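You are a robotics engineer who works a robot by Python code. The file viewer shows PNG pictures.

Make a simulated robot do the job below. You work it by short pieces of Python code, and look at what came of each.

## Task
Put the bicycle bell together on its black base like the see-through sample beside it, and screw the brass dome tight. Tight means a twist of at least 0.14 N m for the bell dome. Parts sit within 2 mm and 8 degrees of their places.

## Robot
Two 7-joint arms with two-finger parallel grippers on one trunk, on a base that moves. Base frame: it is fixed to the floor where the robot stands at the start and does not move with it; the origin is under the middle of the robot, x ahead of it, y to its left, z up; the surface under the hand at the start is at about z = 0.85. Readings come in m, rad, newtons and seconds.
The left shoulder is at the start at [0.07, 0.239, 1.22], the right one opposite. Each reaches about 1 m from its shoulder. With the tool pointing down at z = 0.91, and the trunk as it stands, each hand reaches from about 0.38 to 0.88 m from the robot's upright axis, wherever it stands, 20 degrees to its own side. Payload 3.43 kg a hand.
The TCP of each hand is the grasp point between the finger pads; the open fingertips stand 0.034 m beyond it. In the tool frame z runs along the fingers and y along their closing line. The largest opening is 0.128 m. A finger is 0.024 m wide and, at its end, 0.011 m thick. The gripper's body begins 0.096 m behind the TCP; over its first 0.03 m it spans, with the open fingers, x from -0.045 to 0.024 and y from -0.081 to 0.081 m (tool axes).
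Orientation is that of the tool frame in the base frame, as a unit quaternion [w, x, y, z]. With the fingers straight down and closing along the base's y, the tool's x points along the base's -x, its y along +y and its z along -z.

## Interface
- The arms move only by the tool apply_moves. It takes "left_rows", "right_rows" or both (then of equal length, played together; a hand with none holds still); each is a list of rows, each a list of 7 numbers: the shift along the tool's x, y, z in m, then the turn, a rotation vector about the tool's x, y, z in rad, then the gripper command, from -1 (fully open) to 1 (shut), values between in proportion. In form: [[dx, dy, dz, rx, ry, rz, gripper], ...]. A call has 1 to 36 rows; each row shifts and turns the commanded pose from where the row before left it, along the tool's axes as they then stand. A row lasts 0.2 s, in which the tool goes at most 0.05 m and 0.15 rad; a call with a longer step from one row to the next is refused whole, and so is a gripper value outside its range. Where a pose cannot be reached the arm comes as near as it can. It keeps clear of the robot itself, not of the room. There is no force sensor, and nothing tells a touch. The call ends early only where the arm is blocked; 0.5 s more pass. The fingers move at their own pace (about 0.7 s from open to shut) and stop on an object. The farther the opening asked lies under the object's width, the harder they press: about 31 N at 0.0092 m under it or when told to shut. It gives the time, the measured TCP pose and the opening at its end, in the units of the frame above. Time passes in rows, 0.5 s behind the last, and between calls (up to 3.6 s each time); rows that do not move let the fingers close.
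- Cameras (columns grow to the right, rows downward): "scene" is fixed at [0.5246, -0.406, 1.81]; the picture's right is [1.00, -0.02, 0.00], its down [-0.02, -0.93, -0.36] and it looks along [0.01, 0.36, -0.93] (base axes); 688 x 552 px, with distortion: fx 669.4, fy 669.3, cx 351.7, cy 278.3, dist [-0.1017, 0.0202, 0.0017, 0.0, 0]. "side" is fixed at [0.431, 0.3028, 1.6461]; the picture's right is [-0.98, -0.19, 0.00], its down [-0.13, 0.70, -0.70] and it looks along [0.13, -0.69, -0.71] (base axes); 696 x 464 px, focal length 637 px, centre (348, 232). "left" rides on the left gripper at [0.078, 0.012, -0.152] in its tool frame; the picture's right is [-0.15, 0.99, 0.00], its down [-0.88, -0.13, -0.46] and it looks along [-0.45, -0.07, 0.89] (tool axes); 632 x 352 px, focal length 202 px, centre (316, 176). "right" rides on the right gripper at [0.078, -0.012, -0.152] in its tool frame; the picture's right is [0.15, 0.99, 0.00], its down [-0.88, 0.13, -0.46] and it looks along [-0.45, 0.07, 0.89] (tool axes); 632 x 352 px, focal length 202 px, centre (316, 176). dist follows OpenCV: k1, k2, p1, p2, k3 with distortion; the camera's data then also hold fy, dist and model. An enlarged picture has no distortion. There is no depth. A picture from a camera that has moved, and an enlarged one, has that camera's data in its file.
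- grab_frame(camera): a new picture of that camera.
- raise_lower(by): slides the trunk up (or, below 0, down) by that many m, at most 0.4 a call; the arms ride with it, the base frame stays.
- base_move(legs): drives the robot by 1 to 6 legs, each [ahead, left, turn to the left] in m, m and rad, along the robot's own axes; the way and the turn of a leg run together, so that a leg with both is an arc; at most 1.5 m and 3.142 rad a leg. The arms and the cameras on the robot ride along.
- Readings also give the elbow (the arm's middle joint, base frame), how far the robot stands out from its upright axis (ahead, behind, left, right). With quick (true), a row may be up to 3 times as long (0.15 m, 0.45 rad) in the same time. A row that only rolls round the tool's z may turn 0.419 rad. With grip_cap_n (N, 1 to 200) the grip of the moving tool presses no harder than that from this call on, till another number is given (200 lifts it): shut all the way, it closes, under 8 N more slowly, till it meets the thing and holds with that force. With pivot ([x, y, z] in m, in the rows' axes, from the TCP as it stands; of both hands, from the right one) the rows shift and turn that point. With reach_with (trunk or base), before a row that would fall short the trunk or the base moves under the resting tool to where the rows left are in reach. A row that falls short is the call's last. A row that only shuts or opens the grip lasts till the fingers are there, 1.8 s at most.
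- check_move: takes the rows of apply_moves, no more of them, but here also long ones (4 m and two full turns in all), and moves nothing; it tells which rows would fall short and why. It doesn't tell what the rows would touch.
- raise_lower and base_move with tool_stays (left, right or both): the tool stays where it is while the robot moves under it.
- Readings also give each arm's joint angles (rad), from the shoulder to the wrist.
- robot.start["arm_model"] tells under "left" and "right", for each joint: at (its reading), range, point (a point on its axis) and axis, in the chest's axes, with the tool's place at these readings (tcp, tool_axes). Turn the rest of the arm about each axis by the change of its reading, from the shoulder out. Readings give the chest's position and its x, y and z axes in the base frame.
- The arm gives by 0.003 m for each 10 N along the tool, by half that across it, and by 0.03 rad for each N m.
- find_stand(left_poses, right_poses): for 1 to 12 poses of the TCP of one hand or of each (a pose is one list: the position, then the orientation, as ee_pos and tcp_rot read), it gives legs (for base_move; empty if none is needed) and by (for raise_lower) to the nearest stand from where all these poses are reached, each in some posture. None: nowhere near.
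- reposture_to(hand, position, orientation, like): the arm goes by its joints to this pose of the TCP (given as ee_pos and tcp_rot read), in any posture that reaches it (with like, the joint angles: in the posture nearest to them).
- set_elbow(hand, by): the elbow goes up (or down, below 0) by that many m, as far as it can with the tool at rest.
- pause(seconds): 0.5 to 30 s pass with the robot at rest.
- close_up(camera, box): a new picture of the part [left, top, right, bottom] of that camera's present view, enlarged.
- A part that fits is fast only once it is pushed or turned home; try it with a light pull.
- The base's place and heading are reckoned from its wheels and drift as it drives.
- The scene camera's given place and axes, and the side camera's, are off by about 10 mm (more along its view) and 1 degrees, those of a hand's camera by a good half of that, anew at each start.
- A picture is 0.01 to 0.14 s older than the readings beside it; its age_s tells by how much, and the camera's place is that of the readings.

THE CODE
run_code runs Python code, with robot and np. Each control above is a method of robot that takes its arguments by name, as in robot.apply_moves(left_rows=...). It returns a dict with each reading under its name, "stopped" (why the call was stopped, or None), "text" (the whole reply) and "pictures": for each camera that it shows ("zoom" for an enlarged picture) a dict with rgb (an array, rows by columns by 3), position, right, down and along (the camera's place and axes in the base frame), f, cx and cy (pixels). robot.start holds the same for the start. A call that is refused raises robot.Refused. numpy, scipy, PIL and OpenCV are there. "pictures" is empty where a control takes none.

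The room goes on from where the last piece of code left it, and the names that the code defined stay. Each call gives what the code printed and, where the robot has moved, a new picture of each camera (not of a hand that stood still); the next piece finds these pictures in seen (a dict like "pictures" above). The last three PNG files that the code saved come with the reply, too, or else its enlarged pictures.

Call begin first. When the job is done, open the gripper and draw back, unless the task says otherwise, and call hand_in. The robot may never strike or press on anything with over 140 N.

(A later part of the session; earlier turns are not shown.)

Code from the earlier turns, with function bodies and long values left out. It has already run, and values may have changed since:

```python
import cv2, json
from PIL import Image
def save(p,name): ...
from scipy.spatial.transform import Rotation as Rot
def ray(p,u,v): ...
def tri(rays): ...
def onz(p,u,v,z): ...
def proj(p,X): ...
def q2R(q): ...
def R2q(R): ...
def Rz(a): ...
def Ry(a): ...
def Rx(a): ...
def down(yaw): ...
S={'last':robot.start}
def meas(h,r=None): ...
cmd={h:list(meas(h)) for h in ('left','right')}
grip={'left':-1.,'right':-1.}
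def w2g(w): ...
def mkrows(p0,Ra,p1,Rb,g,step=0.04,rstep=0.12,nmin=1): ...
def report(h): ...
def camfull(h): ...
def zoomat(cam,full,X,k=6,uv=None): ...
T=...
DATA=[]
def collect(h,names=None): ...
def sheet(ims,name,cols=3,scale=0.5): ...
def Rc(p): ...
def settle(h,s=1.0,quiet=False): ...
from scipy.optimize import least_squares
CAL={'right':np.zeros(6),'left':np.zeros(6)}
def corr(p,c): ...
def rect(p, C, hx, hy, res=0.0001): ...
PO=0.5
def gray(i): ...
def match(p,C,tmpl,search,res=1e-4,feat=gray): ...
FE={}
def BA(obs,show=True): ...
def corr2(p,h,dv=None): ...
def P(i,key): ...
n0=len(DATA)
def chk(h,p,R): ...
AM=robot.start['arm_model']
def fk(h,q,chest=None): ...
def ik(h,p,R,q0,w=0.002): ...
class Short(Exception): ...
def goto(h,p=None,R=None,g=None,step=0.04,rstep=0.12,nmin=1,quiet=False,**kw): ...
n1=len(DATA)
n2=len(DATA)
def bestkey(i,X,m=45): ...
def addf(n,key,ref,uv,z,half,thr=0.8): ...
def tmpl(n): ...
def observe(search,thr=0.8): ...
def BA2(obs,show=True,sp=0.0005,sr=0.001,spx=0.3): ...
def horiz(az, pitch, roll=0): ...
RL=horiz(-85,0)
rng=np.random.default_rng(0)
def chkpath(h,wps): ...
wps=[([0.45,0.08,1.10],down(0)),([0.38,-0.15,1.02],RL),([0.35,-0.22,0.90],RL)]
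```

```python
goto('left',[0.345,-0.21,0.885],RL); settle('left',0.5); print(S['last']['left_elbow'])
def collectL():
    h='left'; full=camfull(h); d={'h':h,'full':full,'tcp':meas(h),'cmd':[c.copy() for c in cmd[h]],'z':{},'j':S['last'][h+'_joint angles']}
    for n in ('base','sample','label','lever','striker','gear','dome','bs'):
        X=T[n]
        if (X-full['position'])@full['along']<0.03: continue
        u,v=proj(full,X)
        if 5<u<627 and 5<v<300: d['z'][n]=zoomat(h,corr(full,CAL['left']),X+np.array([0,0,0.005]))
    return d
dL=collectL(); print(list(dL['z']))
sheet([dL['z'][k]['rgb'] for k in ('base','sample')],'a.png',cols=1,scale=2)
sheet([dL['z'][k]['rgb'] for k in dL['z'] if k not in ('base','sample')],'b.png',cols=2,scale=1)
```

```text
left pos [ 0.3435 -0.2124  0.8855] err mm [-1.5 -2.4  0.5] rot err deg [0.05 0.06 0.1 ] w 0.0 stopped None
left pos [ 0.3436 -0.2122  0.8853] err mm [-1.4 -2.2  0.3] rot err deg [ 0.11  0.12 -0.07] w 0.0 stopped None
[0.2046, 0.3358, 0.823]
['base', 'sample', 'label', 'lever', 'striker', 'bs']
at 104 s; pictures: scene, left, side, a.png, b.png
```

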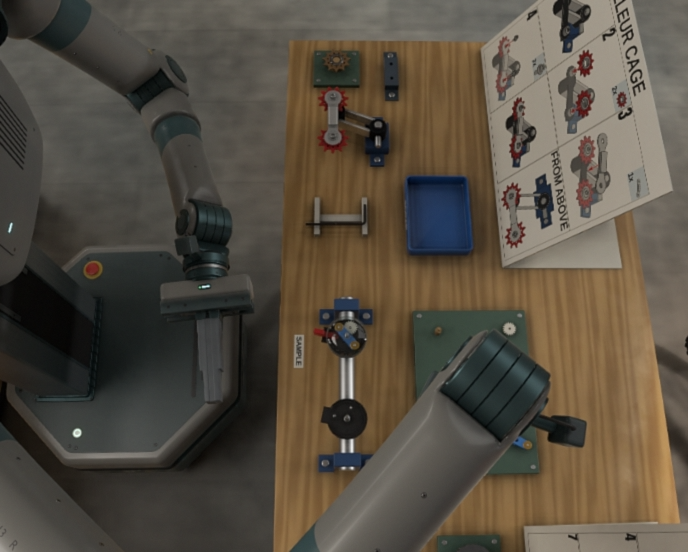

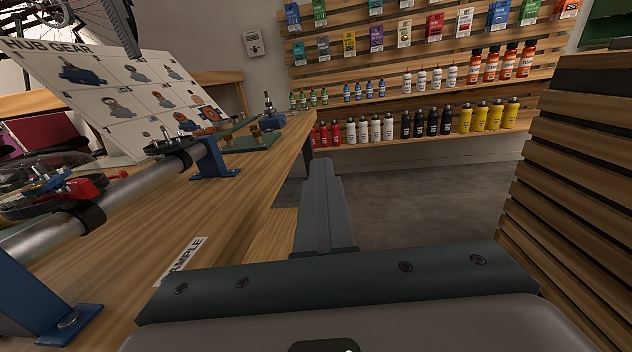

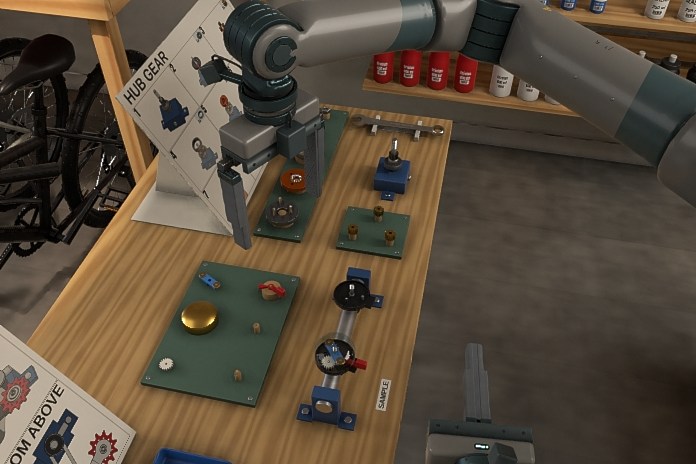

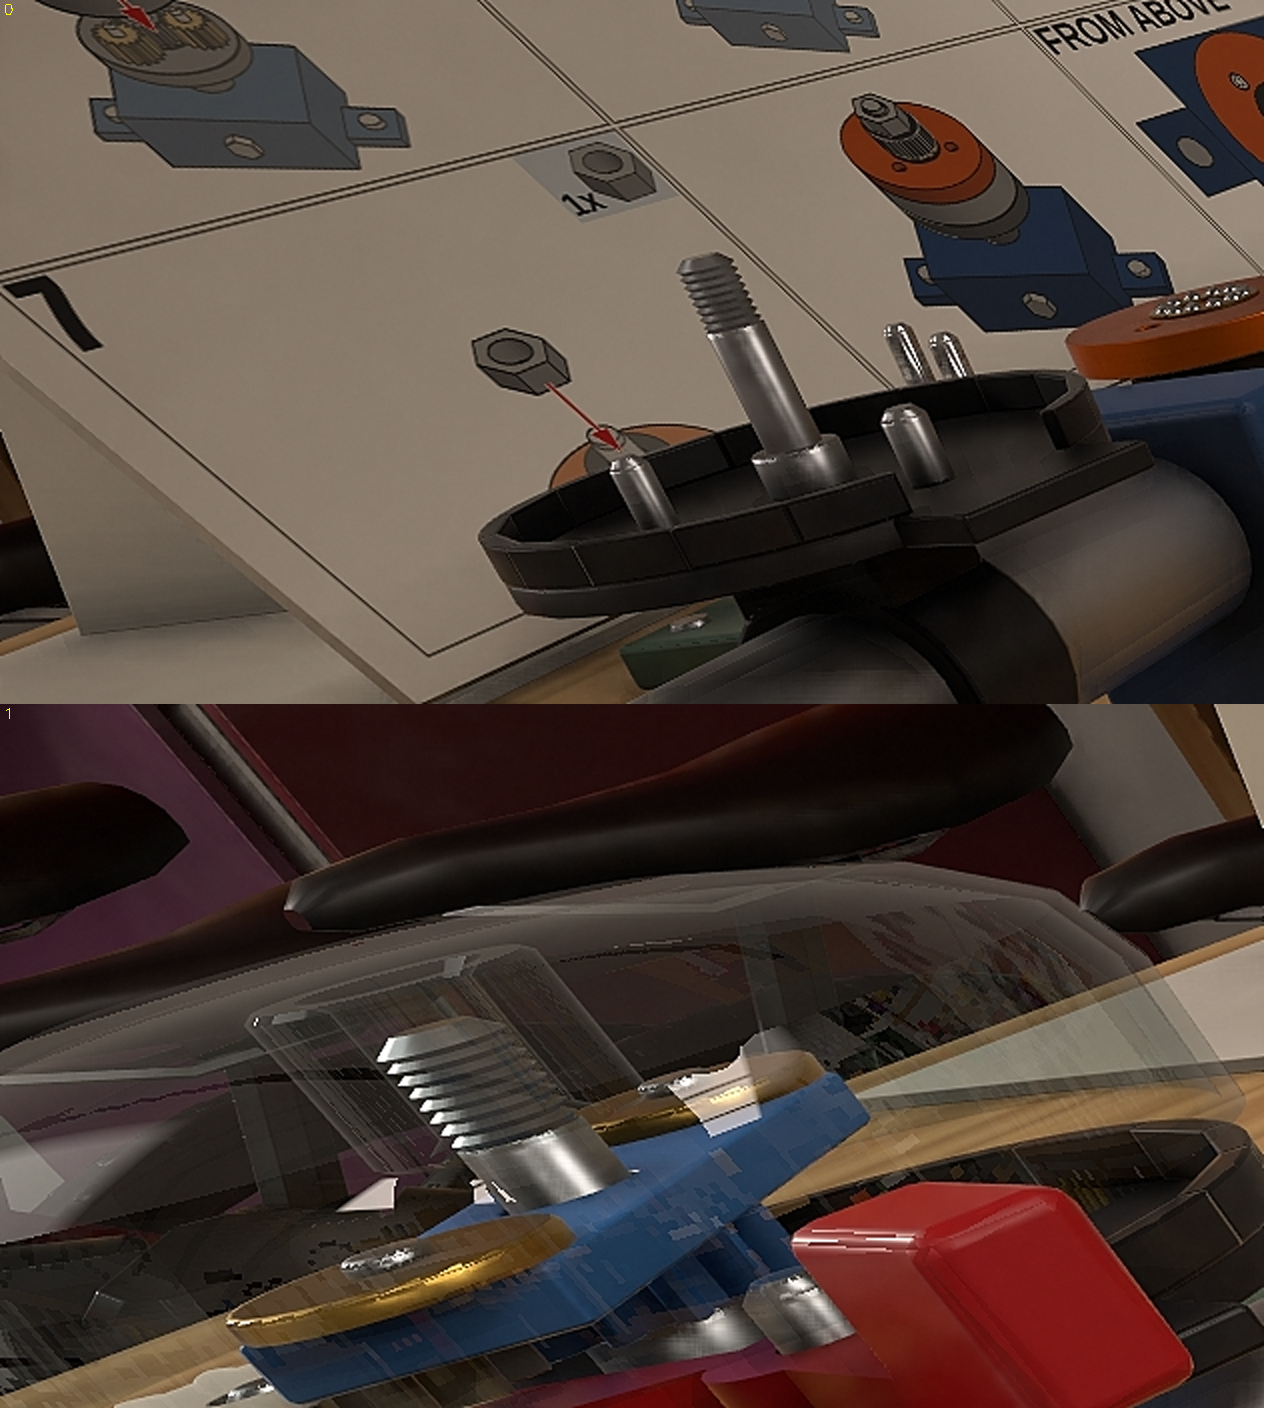

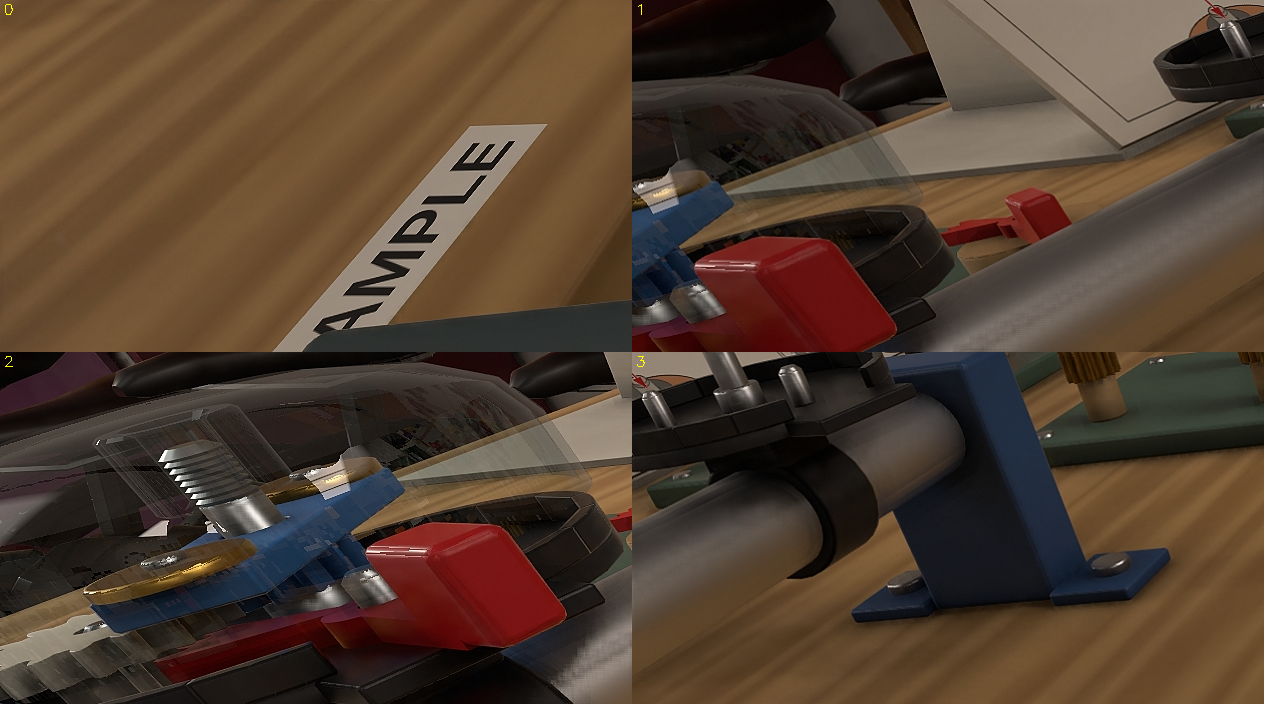

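```python
def tiles(cam,full,uvs,k=6,maxn=9):
    H,W=full['rgb'].shape[:2]; w=W/k;h=H/k
    lo=np.clip(uvs.min(0)-1,0,[W,H]);hi=np.clip(uvs.max(0)+1,0,[W,H])
    nx=max(1,int(np.ceil((hi[0]-lo[0]-3)/(w-3))));ny=max(1,int(np.ceil((hi[1]-lo[1]-3)/(h-3))))
    if nx*ny>maxn: return tiles(cam,full,uvs,k*0.8,maxn)
    us=[(lo[0]+hi[0])/2] if nx==1 else np.linspace(lo[0]+w/2,hi[0]-w/2,nx); vs=[(lo[1]+hi[1])/2] if ny==1 else np.linspace(lo[1]+h/2,hi[1]-h/2,ny)
    return [zoomat(cam,full,None,k,(u,v)) for u in us for v in vs]
def sample3(ps,X):
    out=np.zeros(X.shape[:2]+(3,),np.uint8); best=np.full(X.shape[:2],0.0)
    for p in ps:
        uv=(proj(p,X.reshape(-1,3))-PO).reshape(X.shape[:2]+(2,)).astype(np.float32); H,W=p['rgb'].shape[:2]
        mg=np.minimum(np.minimum(uv[...,0],W-1-uv[...,0]),np.minimum(uv[...,1],H-1-uv[...,1]))
        im=cv2.remap(np.asarray(p['rgb']).astype(np.uint8),uv[...,0],uv[...,1],cv2.INTER_CUBIC)
        m=mg>best; out[m]=im[m]; best[m]=mg[m]
    return out
class View:
    # metric view on a plane through C with axes ea (right), eb (up)
    def __init__(s,ps,C,ea,eb,ha,hb,res):
        s.ps=ps;s.C=np.array(C,float);s.ea=np.array(ea,float);s.eb=np.array(eb,float);s.res=res;s.na=int(round(ha/res));s.nb=int(round(hb/res))
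        s.o=np.array(ps[0]['position']); s.n=np.cross(s.ea,s.eb)
        s.raw=sample3(ps,s.grid()); s.im=s.raw.copy()
    def grid(s):
        a,b=np.meshgrid(np.arange(-s.na,s.na+1)*s.res,-np.arange(-s.nb,s.nb+1)*s.res)
        return s.C+a[...,None]*s.ea+b[...,None]*s.eb
    def px(s,X):
        X=np.atleast_2d(X); d=X-s.o; Y=s.o+d*(((s.C-s.o)@s.n)/(d@s.n))[:,None]-s.C
        return np.stack([s.na+Y@s.ea/s.res,s.nb-Y@s.eb/s.res],-1)
    def pt(s,u,v): return s.C+(u-s.na)*s.res*s.ea-(v-s.nb)*s.res*s.eb
    def ray(s,u,v):
        d=s.pt(u,v)-s.o; return s.o,d/np.linalg.norm(d)
    def onz(s,u,v,z):
        o,d=s.ray(u,v); return o+d*(z-o[2])/d[2]
    def gam(s,g): s.im=(255*(s.raw/255.)**g).astype(np.uint8); return s
    def line(s,X,col=(0,255,0),closed=False):
        cv2.polylines(s.im,[np.round(s.px(np.array(X))*16).astype(np.int32)],closed,col,1,cv2.LINE_AA,4); return s
    def circ(s,C,r,col=(0,255,0),dots=True,n=36):
        a=np.linspace(0,2*np.pi,n,endpoint=False); X=np.array(C)+r*np.stack([np.cos(a),np.sin(a),0*a],1)
        if not dots: return s.line(X,col,True)
        for u,v in s.px(X): cv2.circle(s.im,(int(round(u*16)),int(round(v*16))),12,col,-1,cv2.LINE_AA,4)
        return s
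    def mark(s,X,col=(0,255,0)):
        for u,v in s.px(X): cv2.drawMarker(s.im,(int(round(u)),int(round(v))),col,cv2.MARKER_CROSS,9,1)
        return s
    def ticks(s):
        # z ticks (upright views) or x/y ticks (top views), in mm
        vb=s.C@s.eb; 
        for m in range(int(np.ceil((vb-s.nb*s.res)*1000)),int((vb+s.nb*s.res)*1000)+1):
            v=int(round(s.nb-(m/1000-vb)/s.res)); cv2.line(s.im,(0,v),(10 if m%5==0 else 5,v),(255,255,0),1)
            if m%5==0: cv2.putText(s.im,str(m),(12,v+4),cv2.FONT_HERSHEY_SIMPLEX,0.4,(255,255,0),1)
        return s
def upaxes(o,C):
    d=np.array(C)-o; d[2]=0; d/=np.linalg.norm(d); return np.cross(d,[0,0,1.]),np.array([0,0,1.])
FIX={'left':lambda p:corr(p,CAL['left']),'right':lambda p:corr(p,CAL['right'])}
def shoot(cam,C,ha,hb,mode,full=None,fix=None):
    full=full or camfull(cam); fix=fix or FIX[cam]; pf=fix(full)
    ea,eb=upaxes(pf['position'],C) if mode=='up' else (np.array([1.,0,0]),np.array([0,1.,0]))
    cs=np.array([np.array(C)+a*ha*ea+b*hb*eb for a in(-1,1) for b in(-1,1)])
    return tiles(cam,full,proj(pf,cs))
def up(ps,C,ha,hb,res): return View(ps,C,*upaxes(ps[0]['position'],C),ha,hb,res)
def top(ps,C,ha,hb,res): return View(ps,C,[1,0,0],[0,1,0],ha,hb,res)
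def out(im,name): Image.fromarray(im.im if isinstance(im,View) else im).save(name)
PLx,PGx=FE['PL']['X'].copy(),FE['PG']['X'].copy(); PCx=np.array([0.53285,-0.28,0.941])
tb=shoot('left',[0.533,-0.28,0.93],0.035,0.02,'up')
v=up([FIX['left'](p) for p in tb],[0.533,-0.28,0.93],0.035,0.02,6e-5).gam(0.7).mark([PLx,PGx,PCx,FE['TB1']['X'],FE['TB2']['X']]).ticks(); out(v,'a.png'); vb=v
ts=shoot('left',[0.5357,-0.1696,0.93],0.045,0.022,'up')
v=up([FIX['left'](p) for p in ts],[0.5357,-0.1696,0.93],0.045,0.022,7e-5).gam(0.7).mark([FE[n]['X'] for n in('W1','W2','SG','SL')]).ticks(); out(v,'b.png'); vs=v
```

```text
at 104 s; pictures: a.png, b.png
```

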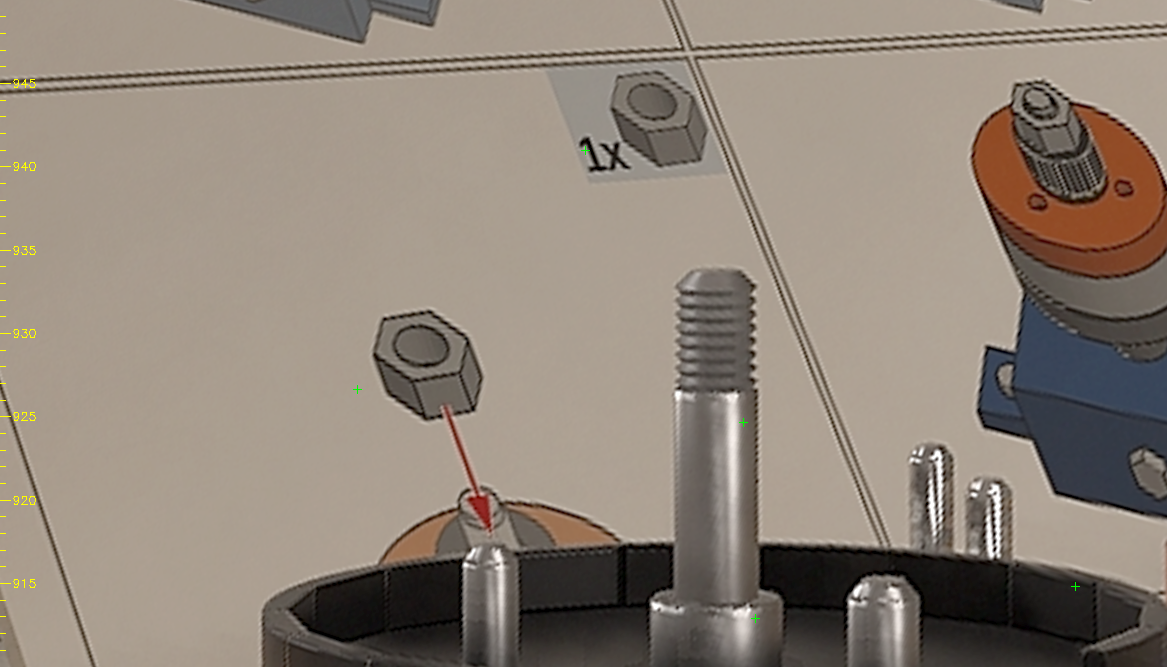

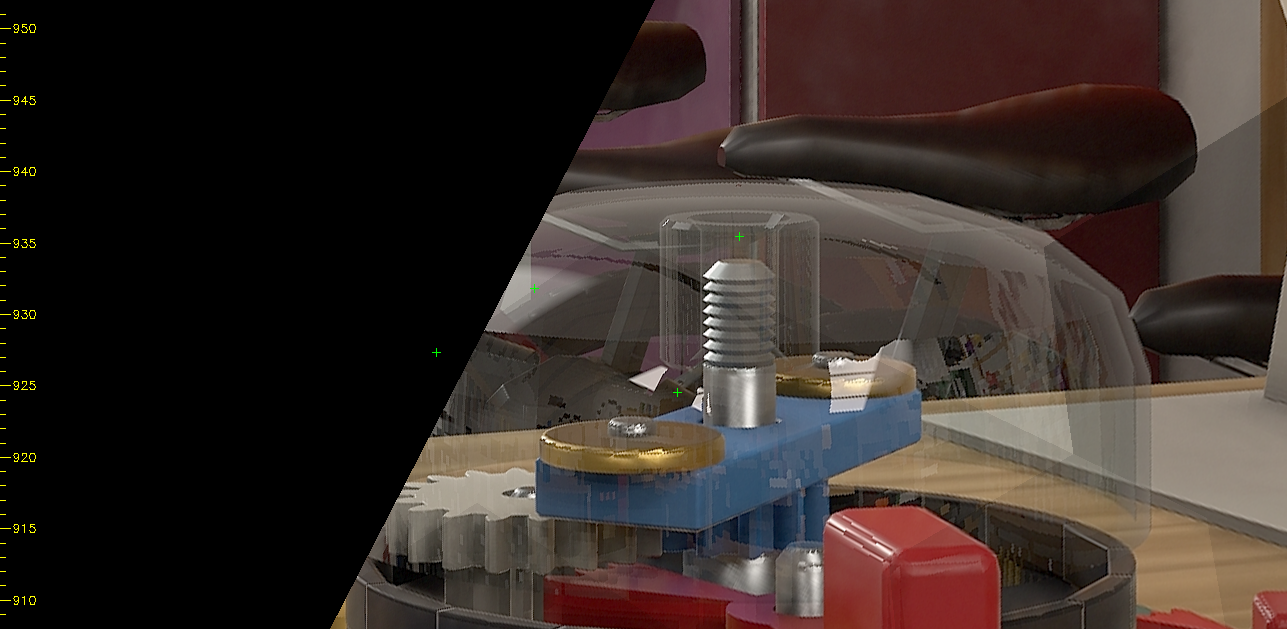

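```python
def pnp_dirs(p0,pairs,sp=0.005,sr=0.01,sa=0.0003):
    # pairs: (X, direction in nominal world frame of p0) ; returns camera-frame correction c
    R=Rc(p0); dc=np.array([R.T@d for X,d in pairs]); Xs=np.array([X for X,d in pairs])
    def res(c):
        q=corr(p0,c); v=(Xs-q['position'])@Rc(q); v/=np.linalg.norm(v,axis=1)[:,None]
        return np.r_[((v-dc)/sa).ravel(),c[:3]/sp,c[3:]/sr]
    s=least_squares(res,np.zeros(6),loss='soft_l1',x_scale=1e-3); e=s.fun[:-6].reshape(-1,3)*sa
    print('pnp',np.round(s.x[:3]*1000,2),np.round(np.degrees(s.x[3:]),2),'err mm',np.round(np.linalg.norm(e,axis=1)*np.linalg.norm(Xs-p0['position'],axis=1)*1000,2))
    return s.x
pairs=[(PGx,vb.ray(490,547)[1]),(PLx,vb.ray(884,579)[1]),(FE['W1']['X'],vs.ray(631,426)[1]),(FE['W2']['X'],vs.ray(835,359)[1]),(FE['SL']['X'],vs.ray(800,547)[1])]
pairs.append((FE['BS1']['X'],ray(dL['z']['bs'],272,228)[1]))
pairs.append((FE['TB2']['X'],ray(dL['z']['base'],486,259.5)[1])); pairs.append((FE['TB1']['X'],ray(dL['z']['base'],573,221)[1]))
c=pnp_dirs(dL['full'],pairs)
uv,s,X=match(corr(dL['z']['label'],c),FE['L2']['X'],tmpl('L2'),0.008); print(s,X-FE['L2']['X'])
pairs.append((FE['L2']['X'],ray(dL['z']['label'],*uv)[1]))
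c=pnp_dirs(dL['full'],pairs); CAL['left']=c
tb=shoot('left',[0.533,-0.28,0.93],0.035,0.02,'up')
v=up([FIX['left'](p) for p in tb],[0.533,-0.28,0.93],0.035,0.02,6e-5).gam(0.7).mark([PLx,PGx,PCx,FE['TB1']['X'],FE['TB2']['X']]).ticks(); out(v,'a.png'); vb=v
ts=shoot('left',[0.5357,-0.1696,0.93],0.045,0.022,'up')
v=up([FIX['left'](p) for p in ts],[0.5357,-0.1696,0.93],0.045,0.022,7e-5).gam(0.7).mark([FE[n]['X'] for n in('W1','W2','SG','SL')]).ticks(); out(v,'b.png'); vs=v
```

```text
pnp [-9.94 -3.19 -6.23] [0.26 0.15 0.36] err mm [0.11 0.17 0.5  0.29 1.16 0.03 0.33 0.14]
0.9407163858413696 [0.0007 0.0006 0.    ]
pnp [-8.79 -4.56 -5.94] [ 0.23 -0.02 -0.05] err mm [0.13 0.28 0.25 0.22 1.45 0.16 0.36 0.31 0.06]
at 104 s; pictures: a.png, b.png
```

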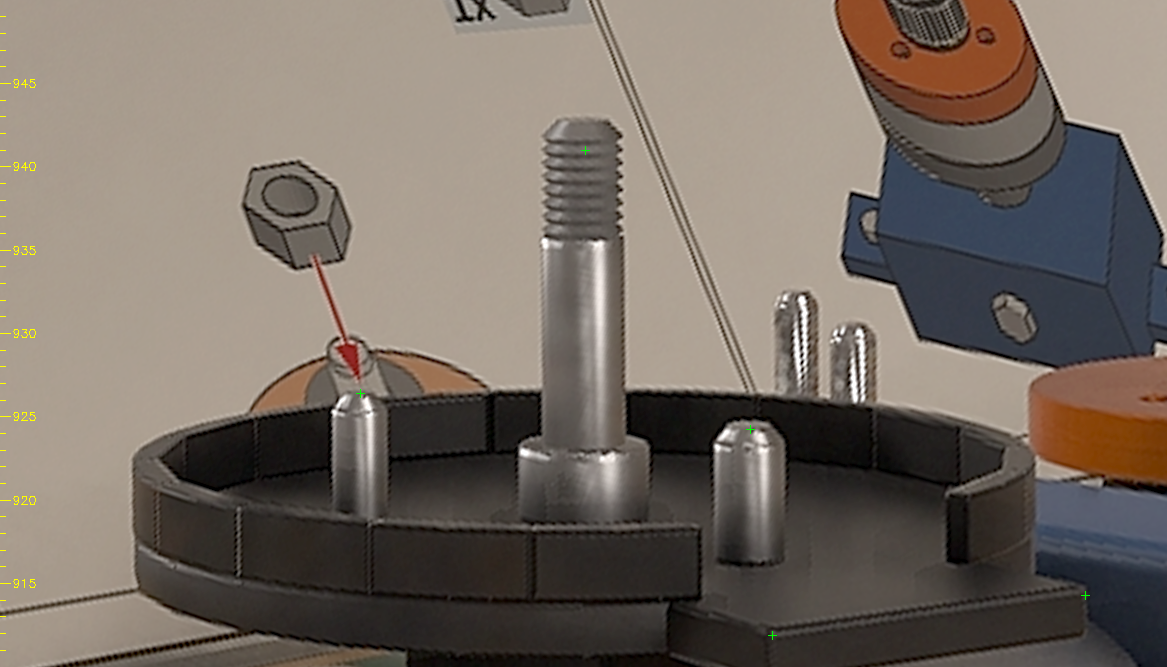

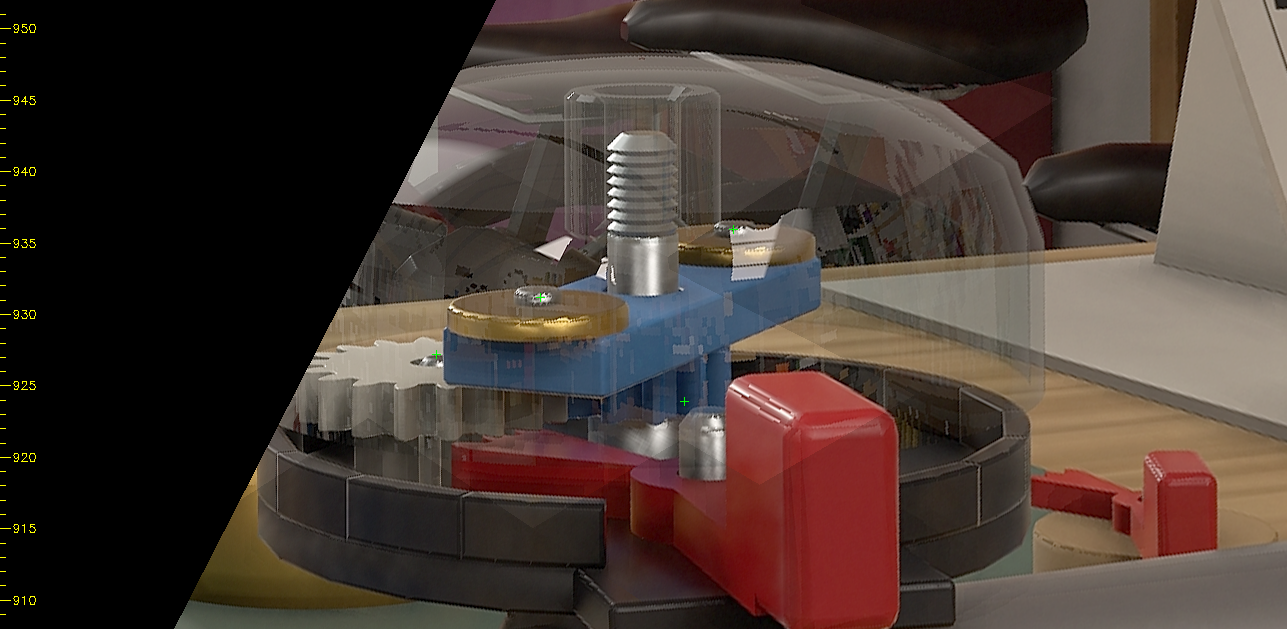

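```python
LV=FE['LV']['X'].copy()
def pv(i): return [P(i,k) for k in DATA[i]['z']]
ims=[]
for i in [n0+4,n0+2,n1+4,n1+3,9,n2]:
    v=top(pv(i),LV+[-0.008,0.004,0],0.03,0.018,1e-4).gam(0.8); v.mark([LV]); ims.append(v.im); print(i,v.o)
sheet(ims,'a.png',cols=2,scale=1)
ims=[]
for i in [n2+4,n2+2,n2+1,6]:
    v=top(pv(i),[0.518,-0.166,0.9226],0.036,0.022,1.2e-4).gam(0.8); ims.append(v.im); print(i,v.o)
sheet(ims,'b.png',cols=2,scale=1)
tl=shoot('left',LV,0.035,0.02,'up')
v=up([FIX['left'](p) for p in tl],LV,0.035,0.02,7e-5).gam(0.7).mark([LV]).ticks(); out(v,'c.png'); vl=v
```

```text
17 [ 0.6789 -0.3157  1.1534]
15 [ 0.6119 -0.3495  1.1548]
22 [ 0.7144 -0.2176  1.1265]
21 [ 0.6941 -0.3087  1.1152]
9 [ 0.4814 -0.2893  1.1801]
23 [ 0.5228 -0.2789  1.1509]
27 [ 0.5436 -0.186   1.1498]
25 [ 0.542  -0.2884  1.1508]
24 [ 0.4544 -0.2849  1.1526]
6 [ 0.5768 -0.211   1.1867]
at 104 s; pictures: a.png, b.png, c.png
```

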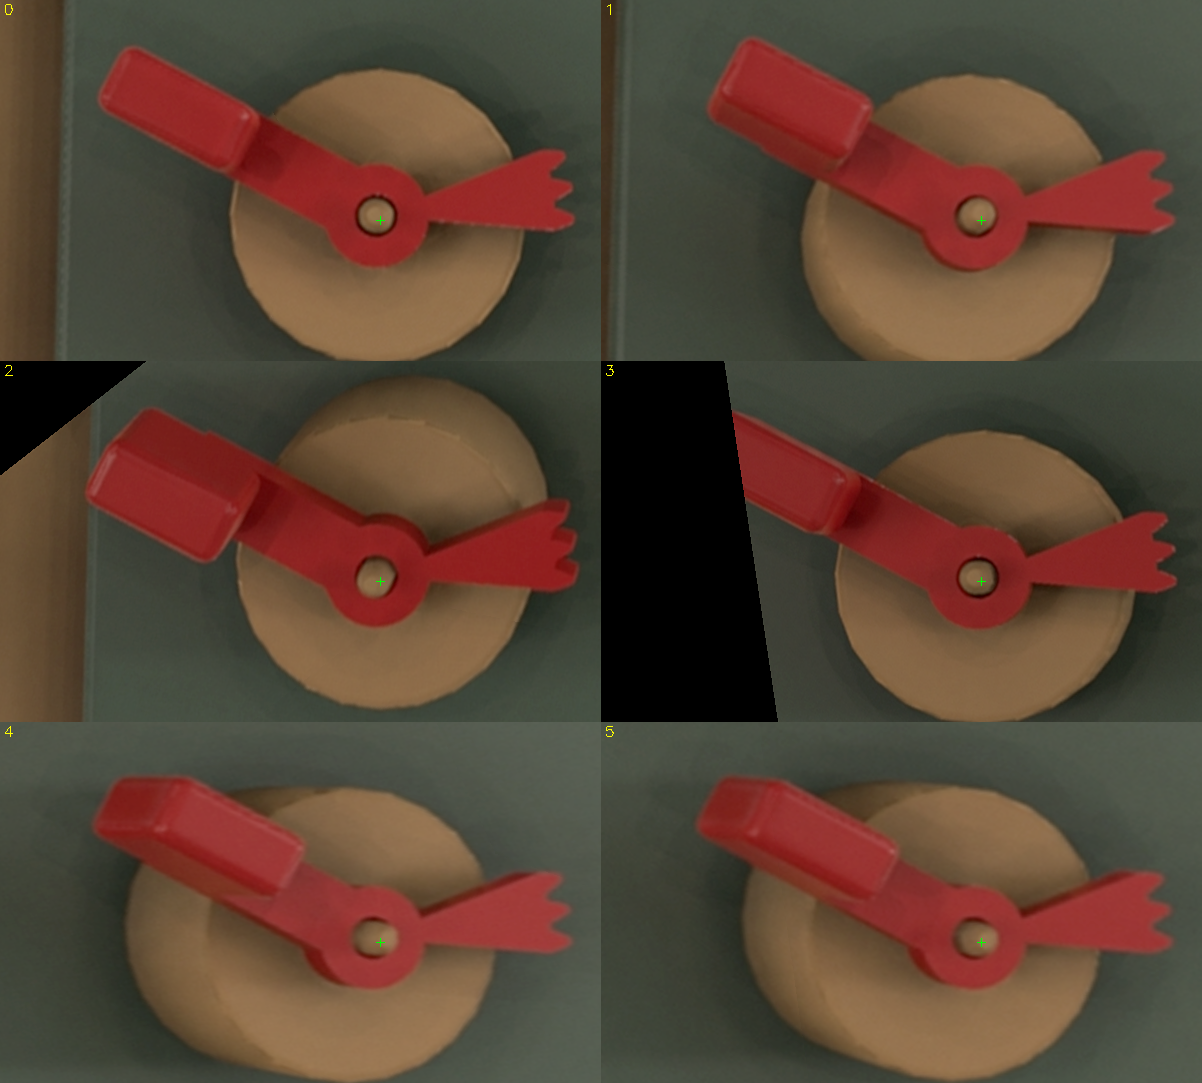

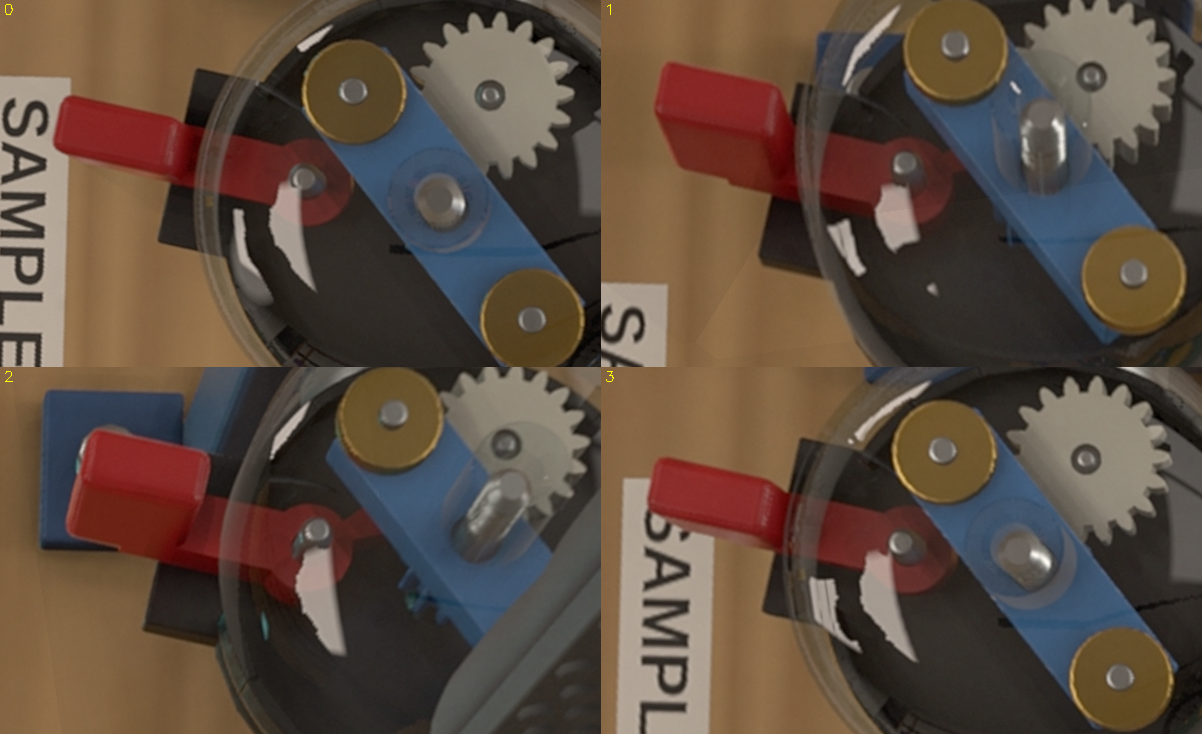

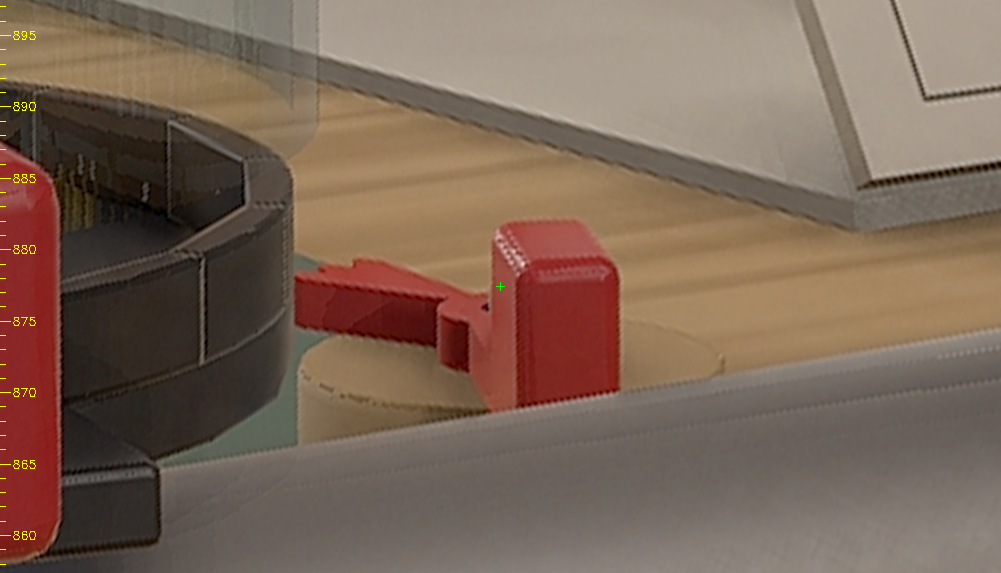

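```python
def vw(i,C,ha,hb,res): return top(pv(i),C,ha,hb,res)
C=LV+[-0.008,0.004,0]
padT=tri([vw(i,C,0.03,0.018,1e-4).ray(*uv) for i,uv in [(n0+4,(175,107)),(n1+4,(163,150)),(9,(234,113)),(n0+2,(196,96))]]); print('pad tray',padT)
hubT=vw(n0+4,C,0.03,0.018,1e-4).pt(377,215); print('hub',hubT); d=padT[0]-hubT; print(np.degrees(np.arctan2(d[1],d[0])),np.hypot(d[0],d[1]),d[2])
C=[0.518,-0.166,0.9226]
padS=tri([vw(i,C,0.036,0.022,1.2e-4).ray(*uv) for i,uv in [(n2+4,(118,132)),(n2+2,(118,98)),(n2+1,(145,98)),(6,(110,127))]]); print('pad sample',padS)
pinS=tri([vw(i,C,0.036,0.022,1.2e-4).ray(*uv) for i,uv in [(n2+4,(302,178)),(n2+2,(304,163)),(n2+1,(317,163)),(6,(299,176))]]); print('pin sample',pinS)
d=padS[0]-pinS[0]; print(np.degrees(np.arctan2(d[1],d[0])),np.hypot(d[0],d[1]),d[2])
d=FE['SG']['X']-pinS[0]; print('sample pins',np.degrees(np.arctan2(d[1],d[0])),np.hypot(d[0],d[1])); d=PGx-PLx; print('base pins',np.degrees(np.arctan2(d[1],d[0])),np.hypot(d[0],d[1]))
d=FE['W1']['X']-FE['W2']['X']; print('sample striker',np.degrees(np.arctan2(d[1],d[0])),np.hypot(d[0],d[1]),(FE['W1']['X']+FE['W2']['X'])/2)
# nominal mount in the tool frame
M=[];RM=[]
for d in DATA:
    p,R=d['tcp']; M.append(R.T@(d['full']['position']-p)); RM.append(Rot.from_matrix(R.T@Rc(d['full'])))
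M=np.array(M); print(M.mean(0),M.std(0)); RMn=Rot.concatenate(RM).mean().as_matrix(); print(RMn.T)
```

```text
pad tray (array([ 0.6477, -0.2979,  0.8864]), [0.00010465798957652112, 0.0006092457431441242, 0.00040308010954878584, 0.00015204315156778115])
hub [ 0.6669 -0.308   0.8774]
152.21899724949543 0.0216615018940131 0.008991801537489685
pad sample (array([ 0.4979, -0.1608,  0.9312]), [0.00011414182838958634, 4.25790815599583e-05, 0.00022421431515824003, 0.0001340162275183054])
pin sample (array([ 0.5188, -0.1658,  0.9268]), [0.0001244365778893134, 0.00010104852026021708, 3.624692950254305e-05, 4.626842005952561e-05])
166.57476098474882 0.02155242275889497 0.004456531031123867
sample pins 23.711338330182446 0.02420442432835655
base pins 23.876893264391512 0.02398666904008268
sample striker 128.41791778572755 0.03309236718445757 [ 0.5357 -0.1696  0.9337]
[ 0.0771 -0.0118 -0.1522] [0.001  0.0009 0.001 ]
[[ 0.146   0.9893 -0.    ]
 [-0.8807  0.1299 -0.4556]
 [-0.4507  0.0665  0.8902]]
at 104 s; pictures: none, as the robot has not moved
```

```python
tM=np.array([0.0775,-0.0118,-0.1522])
def mount():
    c=CAL['right']; return tM+RMn@c[:3], RMn@Rot.from_rotvec(c[3:]).as_matrix()
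def intool(p):
    t,R=mount(); q=dict(p); q['position']=t; q['right'],q['down'],q['along']=R[:,0],R[:,1],R[:,2]; return q
def toolpose(pc):
    t,R=mount(); Rt=Rc(pc)@R.T; return pc['position']-Rt@t, Rt
print(mount()[0])
full=camfull('right'); ims=[]
for sy in (-1,1):
    zz=intool(zoomat('right',intool(full),np.array([0,sy*0.064,0.03])))
    im=cv2.resize((255*(zz['rgb']/255.)**0.6).astype(np.uint8),None,fx=2,fy=2,interpolation=cv2.INTER_CUBIC)
    for X in [(0.012,sy*0.064,0.034),(-0.012,sy*0.064,0.034),(0.012,sy*0.075,0.034),(0.012,sy*0.064,0.014),(-0.012,sy*0.064,0.014)]:
        u,v=proj(zz,np.array(X))*2-0.5; cv2.drawMarker(im,(int(round(u)),int(round(v))),(0,255,0),cv2.MARKER_CROSS,11,1)
    ims.append(im)
sheet(ims,'a.png',cols=1,scale=1)
```

```text
[ 0.0772 -0.0089 -0.1551]
at 104 s; pictures: a.png
```

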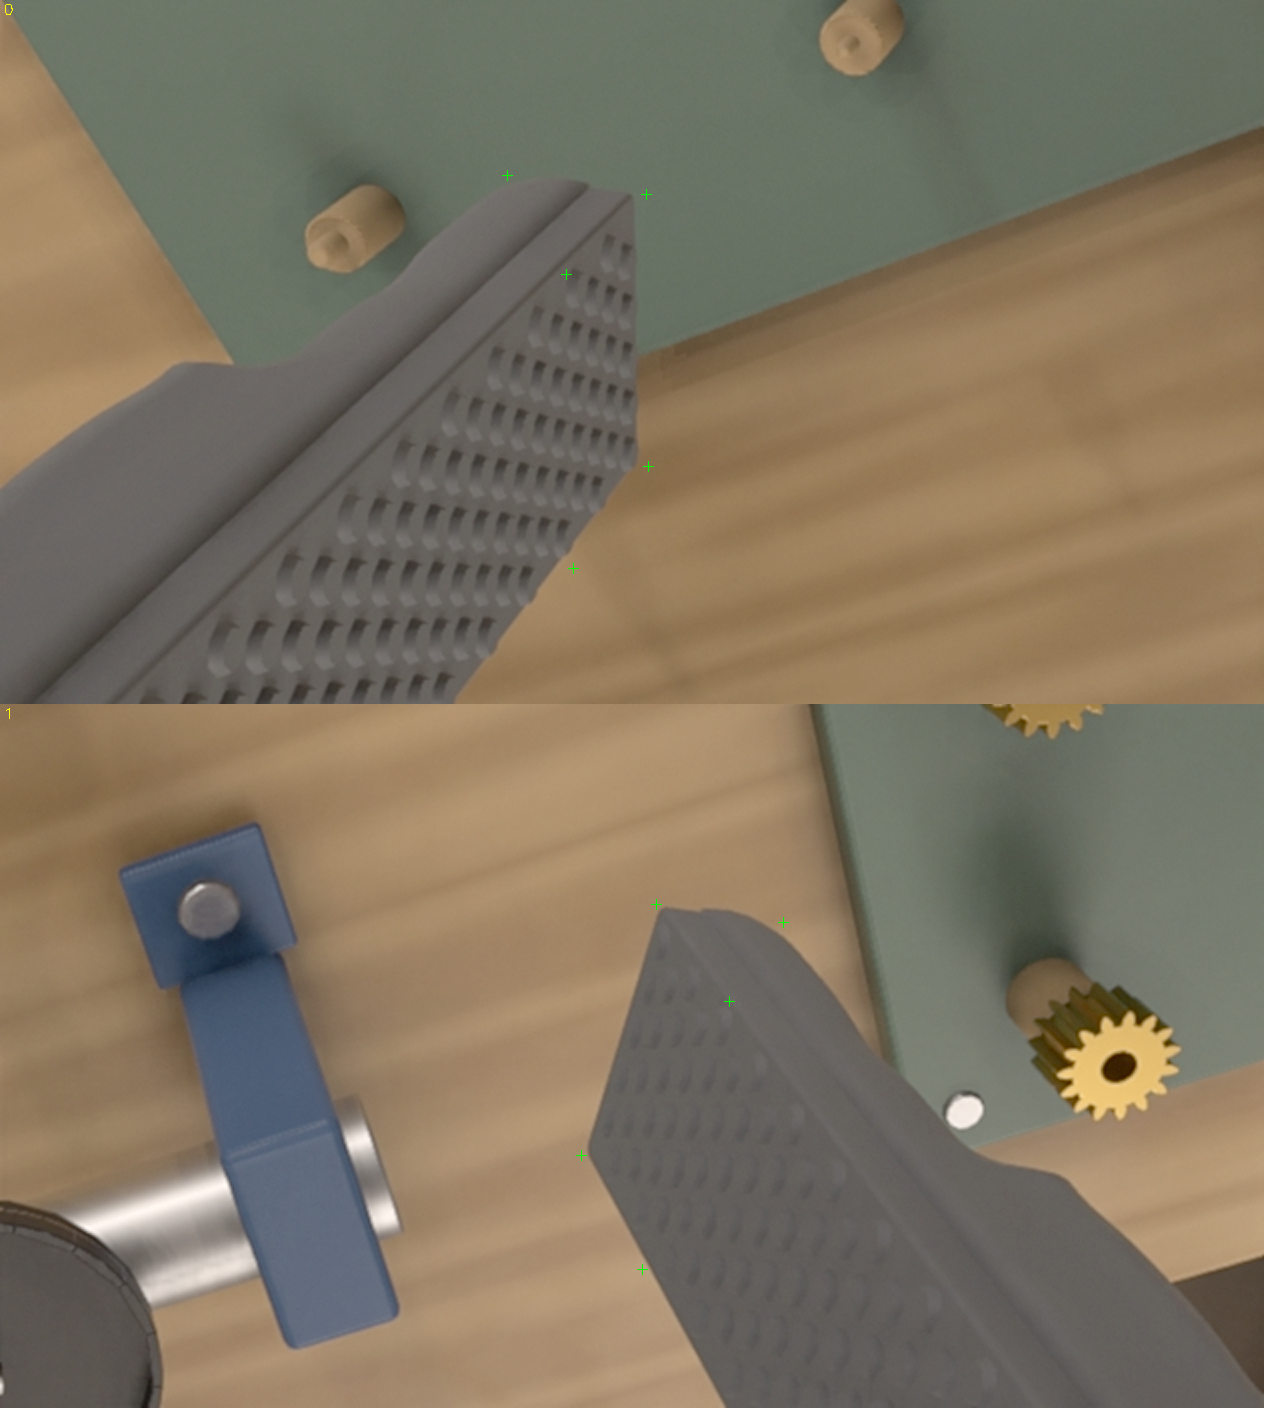

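```python
del FE['PC'],FE['SL']
addf('BS2','bs',n2+1,(319,45),0.8556,0.0055); addf('BS3','bs2',n2+4,(157,225),0.8556,0.0055); addf('BS4','bs2',n2+4,(402,266),0.8556,0.0055)
FE['TS4']={'key':'lever','X':FE['TS1']['X']+FE['TS3']['X']-FE['TS2']['X'],'ref':None}
i=[i for i in range(len(DATA)) if 'ts4' in DATA[i]['z']]
t=tmpl('TS1'); sc=[(match(P(k,'ts4'),FE['TS4']['X'],t,0.002),k) for k in i]; b=max(sc,key=lambda a:a[0][1]); print(b)
addf('TS4','ts4',b[1],b[0][0],0.8594,0.004)
obs=observe(0.0015); e=BA2(obs,False)
for n in FE: print(n,np.round(FE[n]['X']*1000,2),sum(o[0]==n for o in obs),end='; ')
print(CAL)
```

```text
((array([287.8673, 117.0314]), 0.8587983846664429, array([ 0.6459, -0.1217,  0.8593])), 18)
L1 [ 465.85 -152.62  849.59] 18; L2 [ 465.72 -182.97  849.59] 22; W1 [ 525.36 -156.63  933.77] 10; W2 [ 545.93 -182.54  933.77] 12; G [ 778.68 -147.59  866.61] 14; S1 [ 784.88 -318.19  868.31] 10; S2 [ 756.02 -301.71  868.31] 8; LV [ 667.2  -308.52  877.45] 13; PL [ 515.97 -275.82  926.55] 21; PG [ 537.9  -266.11  927.42] 21; TB1 [ 497.22 -282.7   918.51] 15; TB2 [ 501.91 -261.68  918.67] 16; SG [ 540.97 -156.12  927.52] 20; TS1 [ 639.91 -343.33  859.35] 14; TS2 [ 791.4  -347.5   859.49] 11; TS3 [ 797.33 -125.78  859.51] 15; BS1 [ 561.04 -332.29  855.6 ] 11; BS2 [ 500.98 -330.66  855.57] 7; BS3 [ 567.02 -118.67  855.64] 7; BS4 [ 506.82 -117.1   855.66] 5; TS4 [ 645.9  -121.75  859.47] 10; {'right': array([ 0.0029,  0.0019, -0.0022,  0.0015,  0.0014,  0.005 ]), 'left': array([ 0.,  0., -0., -0.,  0.,  0.])}
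at 104 s; pictures: none, as the robot has not moved
```

```python
CAL['left']=c.copy()
PLx,PGx=FE['PL']['X'].copy(),FE['PG']['X'].copy()
TM={n:tmpl(n) for n in FE}
ACTIVE=set(FE)-{'TB1','TB2'}
def applydv(q,dv):
    q=dict(q); Rw=Rot.from_rotvec(dv[3:]).as_matrix(); q['position']=q['position']+dv[:3]
    for k in ('right','down','along'): q[k]=Rw@q[k]
    return q
def hidden(pf,X,w):
    # crude test for the gripper's body and fingers
    u,v=proj(pf,X)
    if not(8<u<624 and 8<v<205+0.1*(u-130)): return True
    return False
def locate(verbose=True,skip=()):
    full=camfull('right'); pf=corr(full,CAL['right']); zs=[]; ob=[]
    for n in sorted(ACTIVE):
        X=FE[n]['X']
        if n in skip or (X-pf['position'])@pf['along']<0.05 or hidden(pf,X,0): continue
        zz=None
        for q in zs:
            u,v=proj(q,X)
            if 55<u<577 and 55<v<297: zz=q;break
        if zz is None: zz=corr(zoomat('right',pf,X),CAL['right']); zs.append(zz)
        uv,s,Xm=match(zz,X,TM[n],0.0025)
        if s>0.8 and np.abs(Xm-X).max()<0.0023: ob.append((n,zz,uv,s))
    def res(dv):
        e=np.array([proj(applydv(z,dv),FE[n]['X'])-uv for n,z,uv,s in ob]).ravel()/0.25
        return np.r_[np.sign(e)*np.sqrt(4*np.log1p(e*e/4)),dv[:3]/0.0006,dv[3:]/0.0012]
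    def res0(dv):
        e=np.array([proj(applydv(z,dv),FE[n]['X'])-uv for n,z,uv,s in ob]).ravel()/0.5
        return np.r_[e,dv[:3]/0.0006,dv[3:]/0.0012]
    s=least_squares(res0,np.zeros(6),x_scale=1e-3,loss='soft_l1'); s=least_squares(res,s.x,x_scale=1e-3); dv=s.x
    fix=lambda p:applydv(corr(p,CAL['right']),dv)
    p,R=toolpose(fix(full))
    L={'full':full,'fix':fix,'p':p,'R':R,'dv':dv,'cam':fix(full)}
    if verbose:
        e=[np.linalg.norm(proj(applydv(z,dv),FE[n]['X'])-uv) for n,z,uv,_ in ob]
        print('loc',np.round(p*1000,2),'vs cmd',np.round((p-cmd['right'][0])*1000,2),'rot',np.round(np.degrees(Rot.from_matrix(R@cmd['right'][1].T).as_rotvec()),2),'|',' '.join(f'{o[0]}:{x:.1f}' for o,x in zip(ob,e)))
    return L
goto('right',[0.53,-0.28,1.03],down(166.4),g=w2g(0.02),quiet=True)
goto('right',[0.50,-0.272,0.985],down(166.4)); settle('right',0.5)
L=locate()
def fingers(v,L,w,ztip=0.034,col=(0,255,0)):
    for sy in(-1,1):
        pts=np.array([[0.012,sy*w/2,ztip-0.012],[0.012,sy*w/2,ztip],[-0.012,sy*w/2,ztip],[-0.012,sy*w/2,ztip-0.012]])
        v.line(L['p']+pts@L['R'].T,col)
    return v
def lview(C,ha,hb,res,g=0.7):
    return up([FIX['left'](p) for p in shoot('left',C,ha,hb,'up')],C,ha,hb,res).gam(g).ticks()
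def rview(L,C,ha,hb,res,g=0.7):
    return top([L['fix'](p) for p in shoot('right',C,ha,hb,'top',full=L['full'],fix=L['fix'])],C,ha,hb,res).gam(g)
w=S['last']['right_width']
v=lview([0.51,-0.274,0.94],0.04,0.025,7e-5); fingers(v,L,w); v.mark([PLx,PGx]); out(v,'a.png'); vl=v
v=rview(L,L['p']+L['R']@[0,0,0.034],0.03,0.025,7e-5); fingers(v,L,w); out(v,'b.png'); vr=v
```

```text
right pos [ 0.5017 -0.2691  0.9852] err mm [1.7 2.9 0.2] rot err deg [-0.1   0.13  0.27] w 0.02 stopped None
right pos [ 0.5017 -0.2692  0.9851] err mm [1.7 2.8 0.1] rot err deg [-0.1   0.13  0.27] w 0.02 stopped None
loc [ 501.56 -270.04  985.6 ] vs cmd [1.56 1.96 0.6 ] rot [-0.1   0.15  0.17] | BS1:0.1 BS3:0.2 L1:0.1 L2:0.1 PG:0.0 PL:0.2 SG:0.1 TS4:0.1
at 106 s; pictures: scene, right, side, a.png, b.png
```

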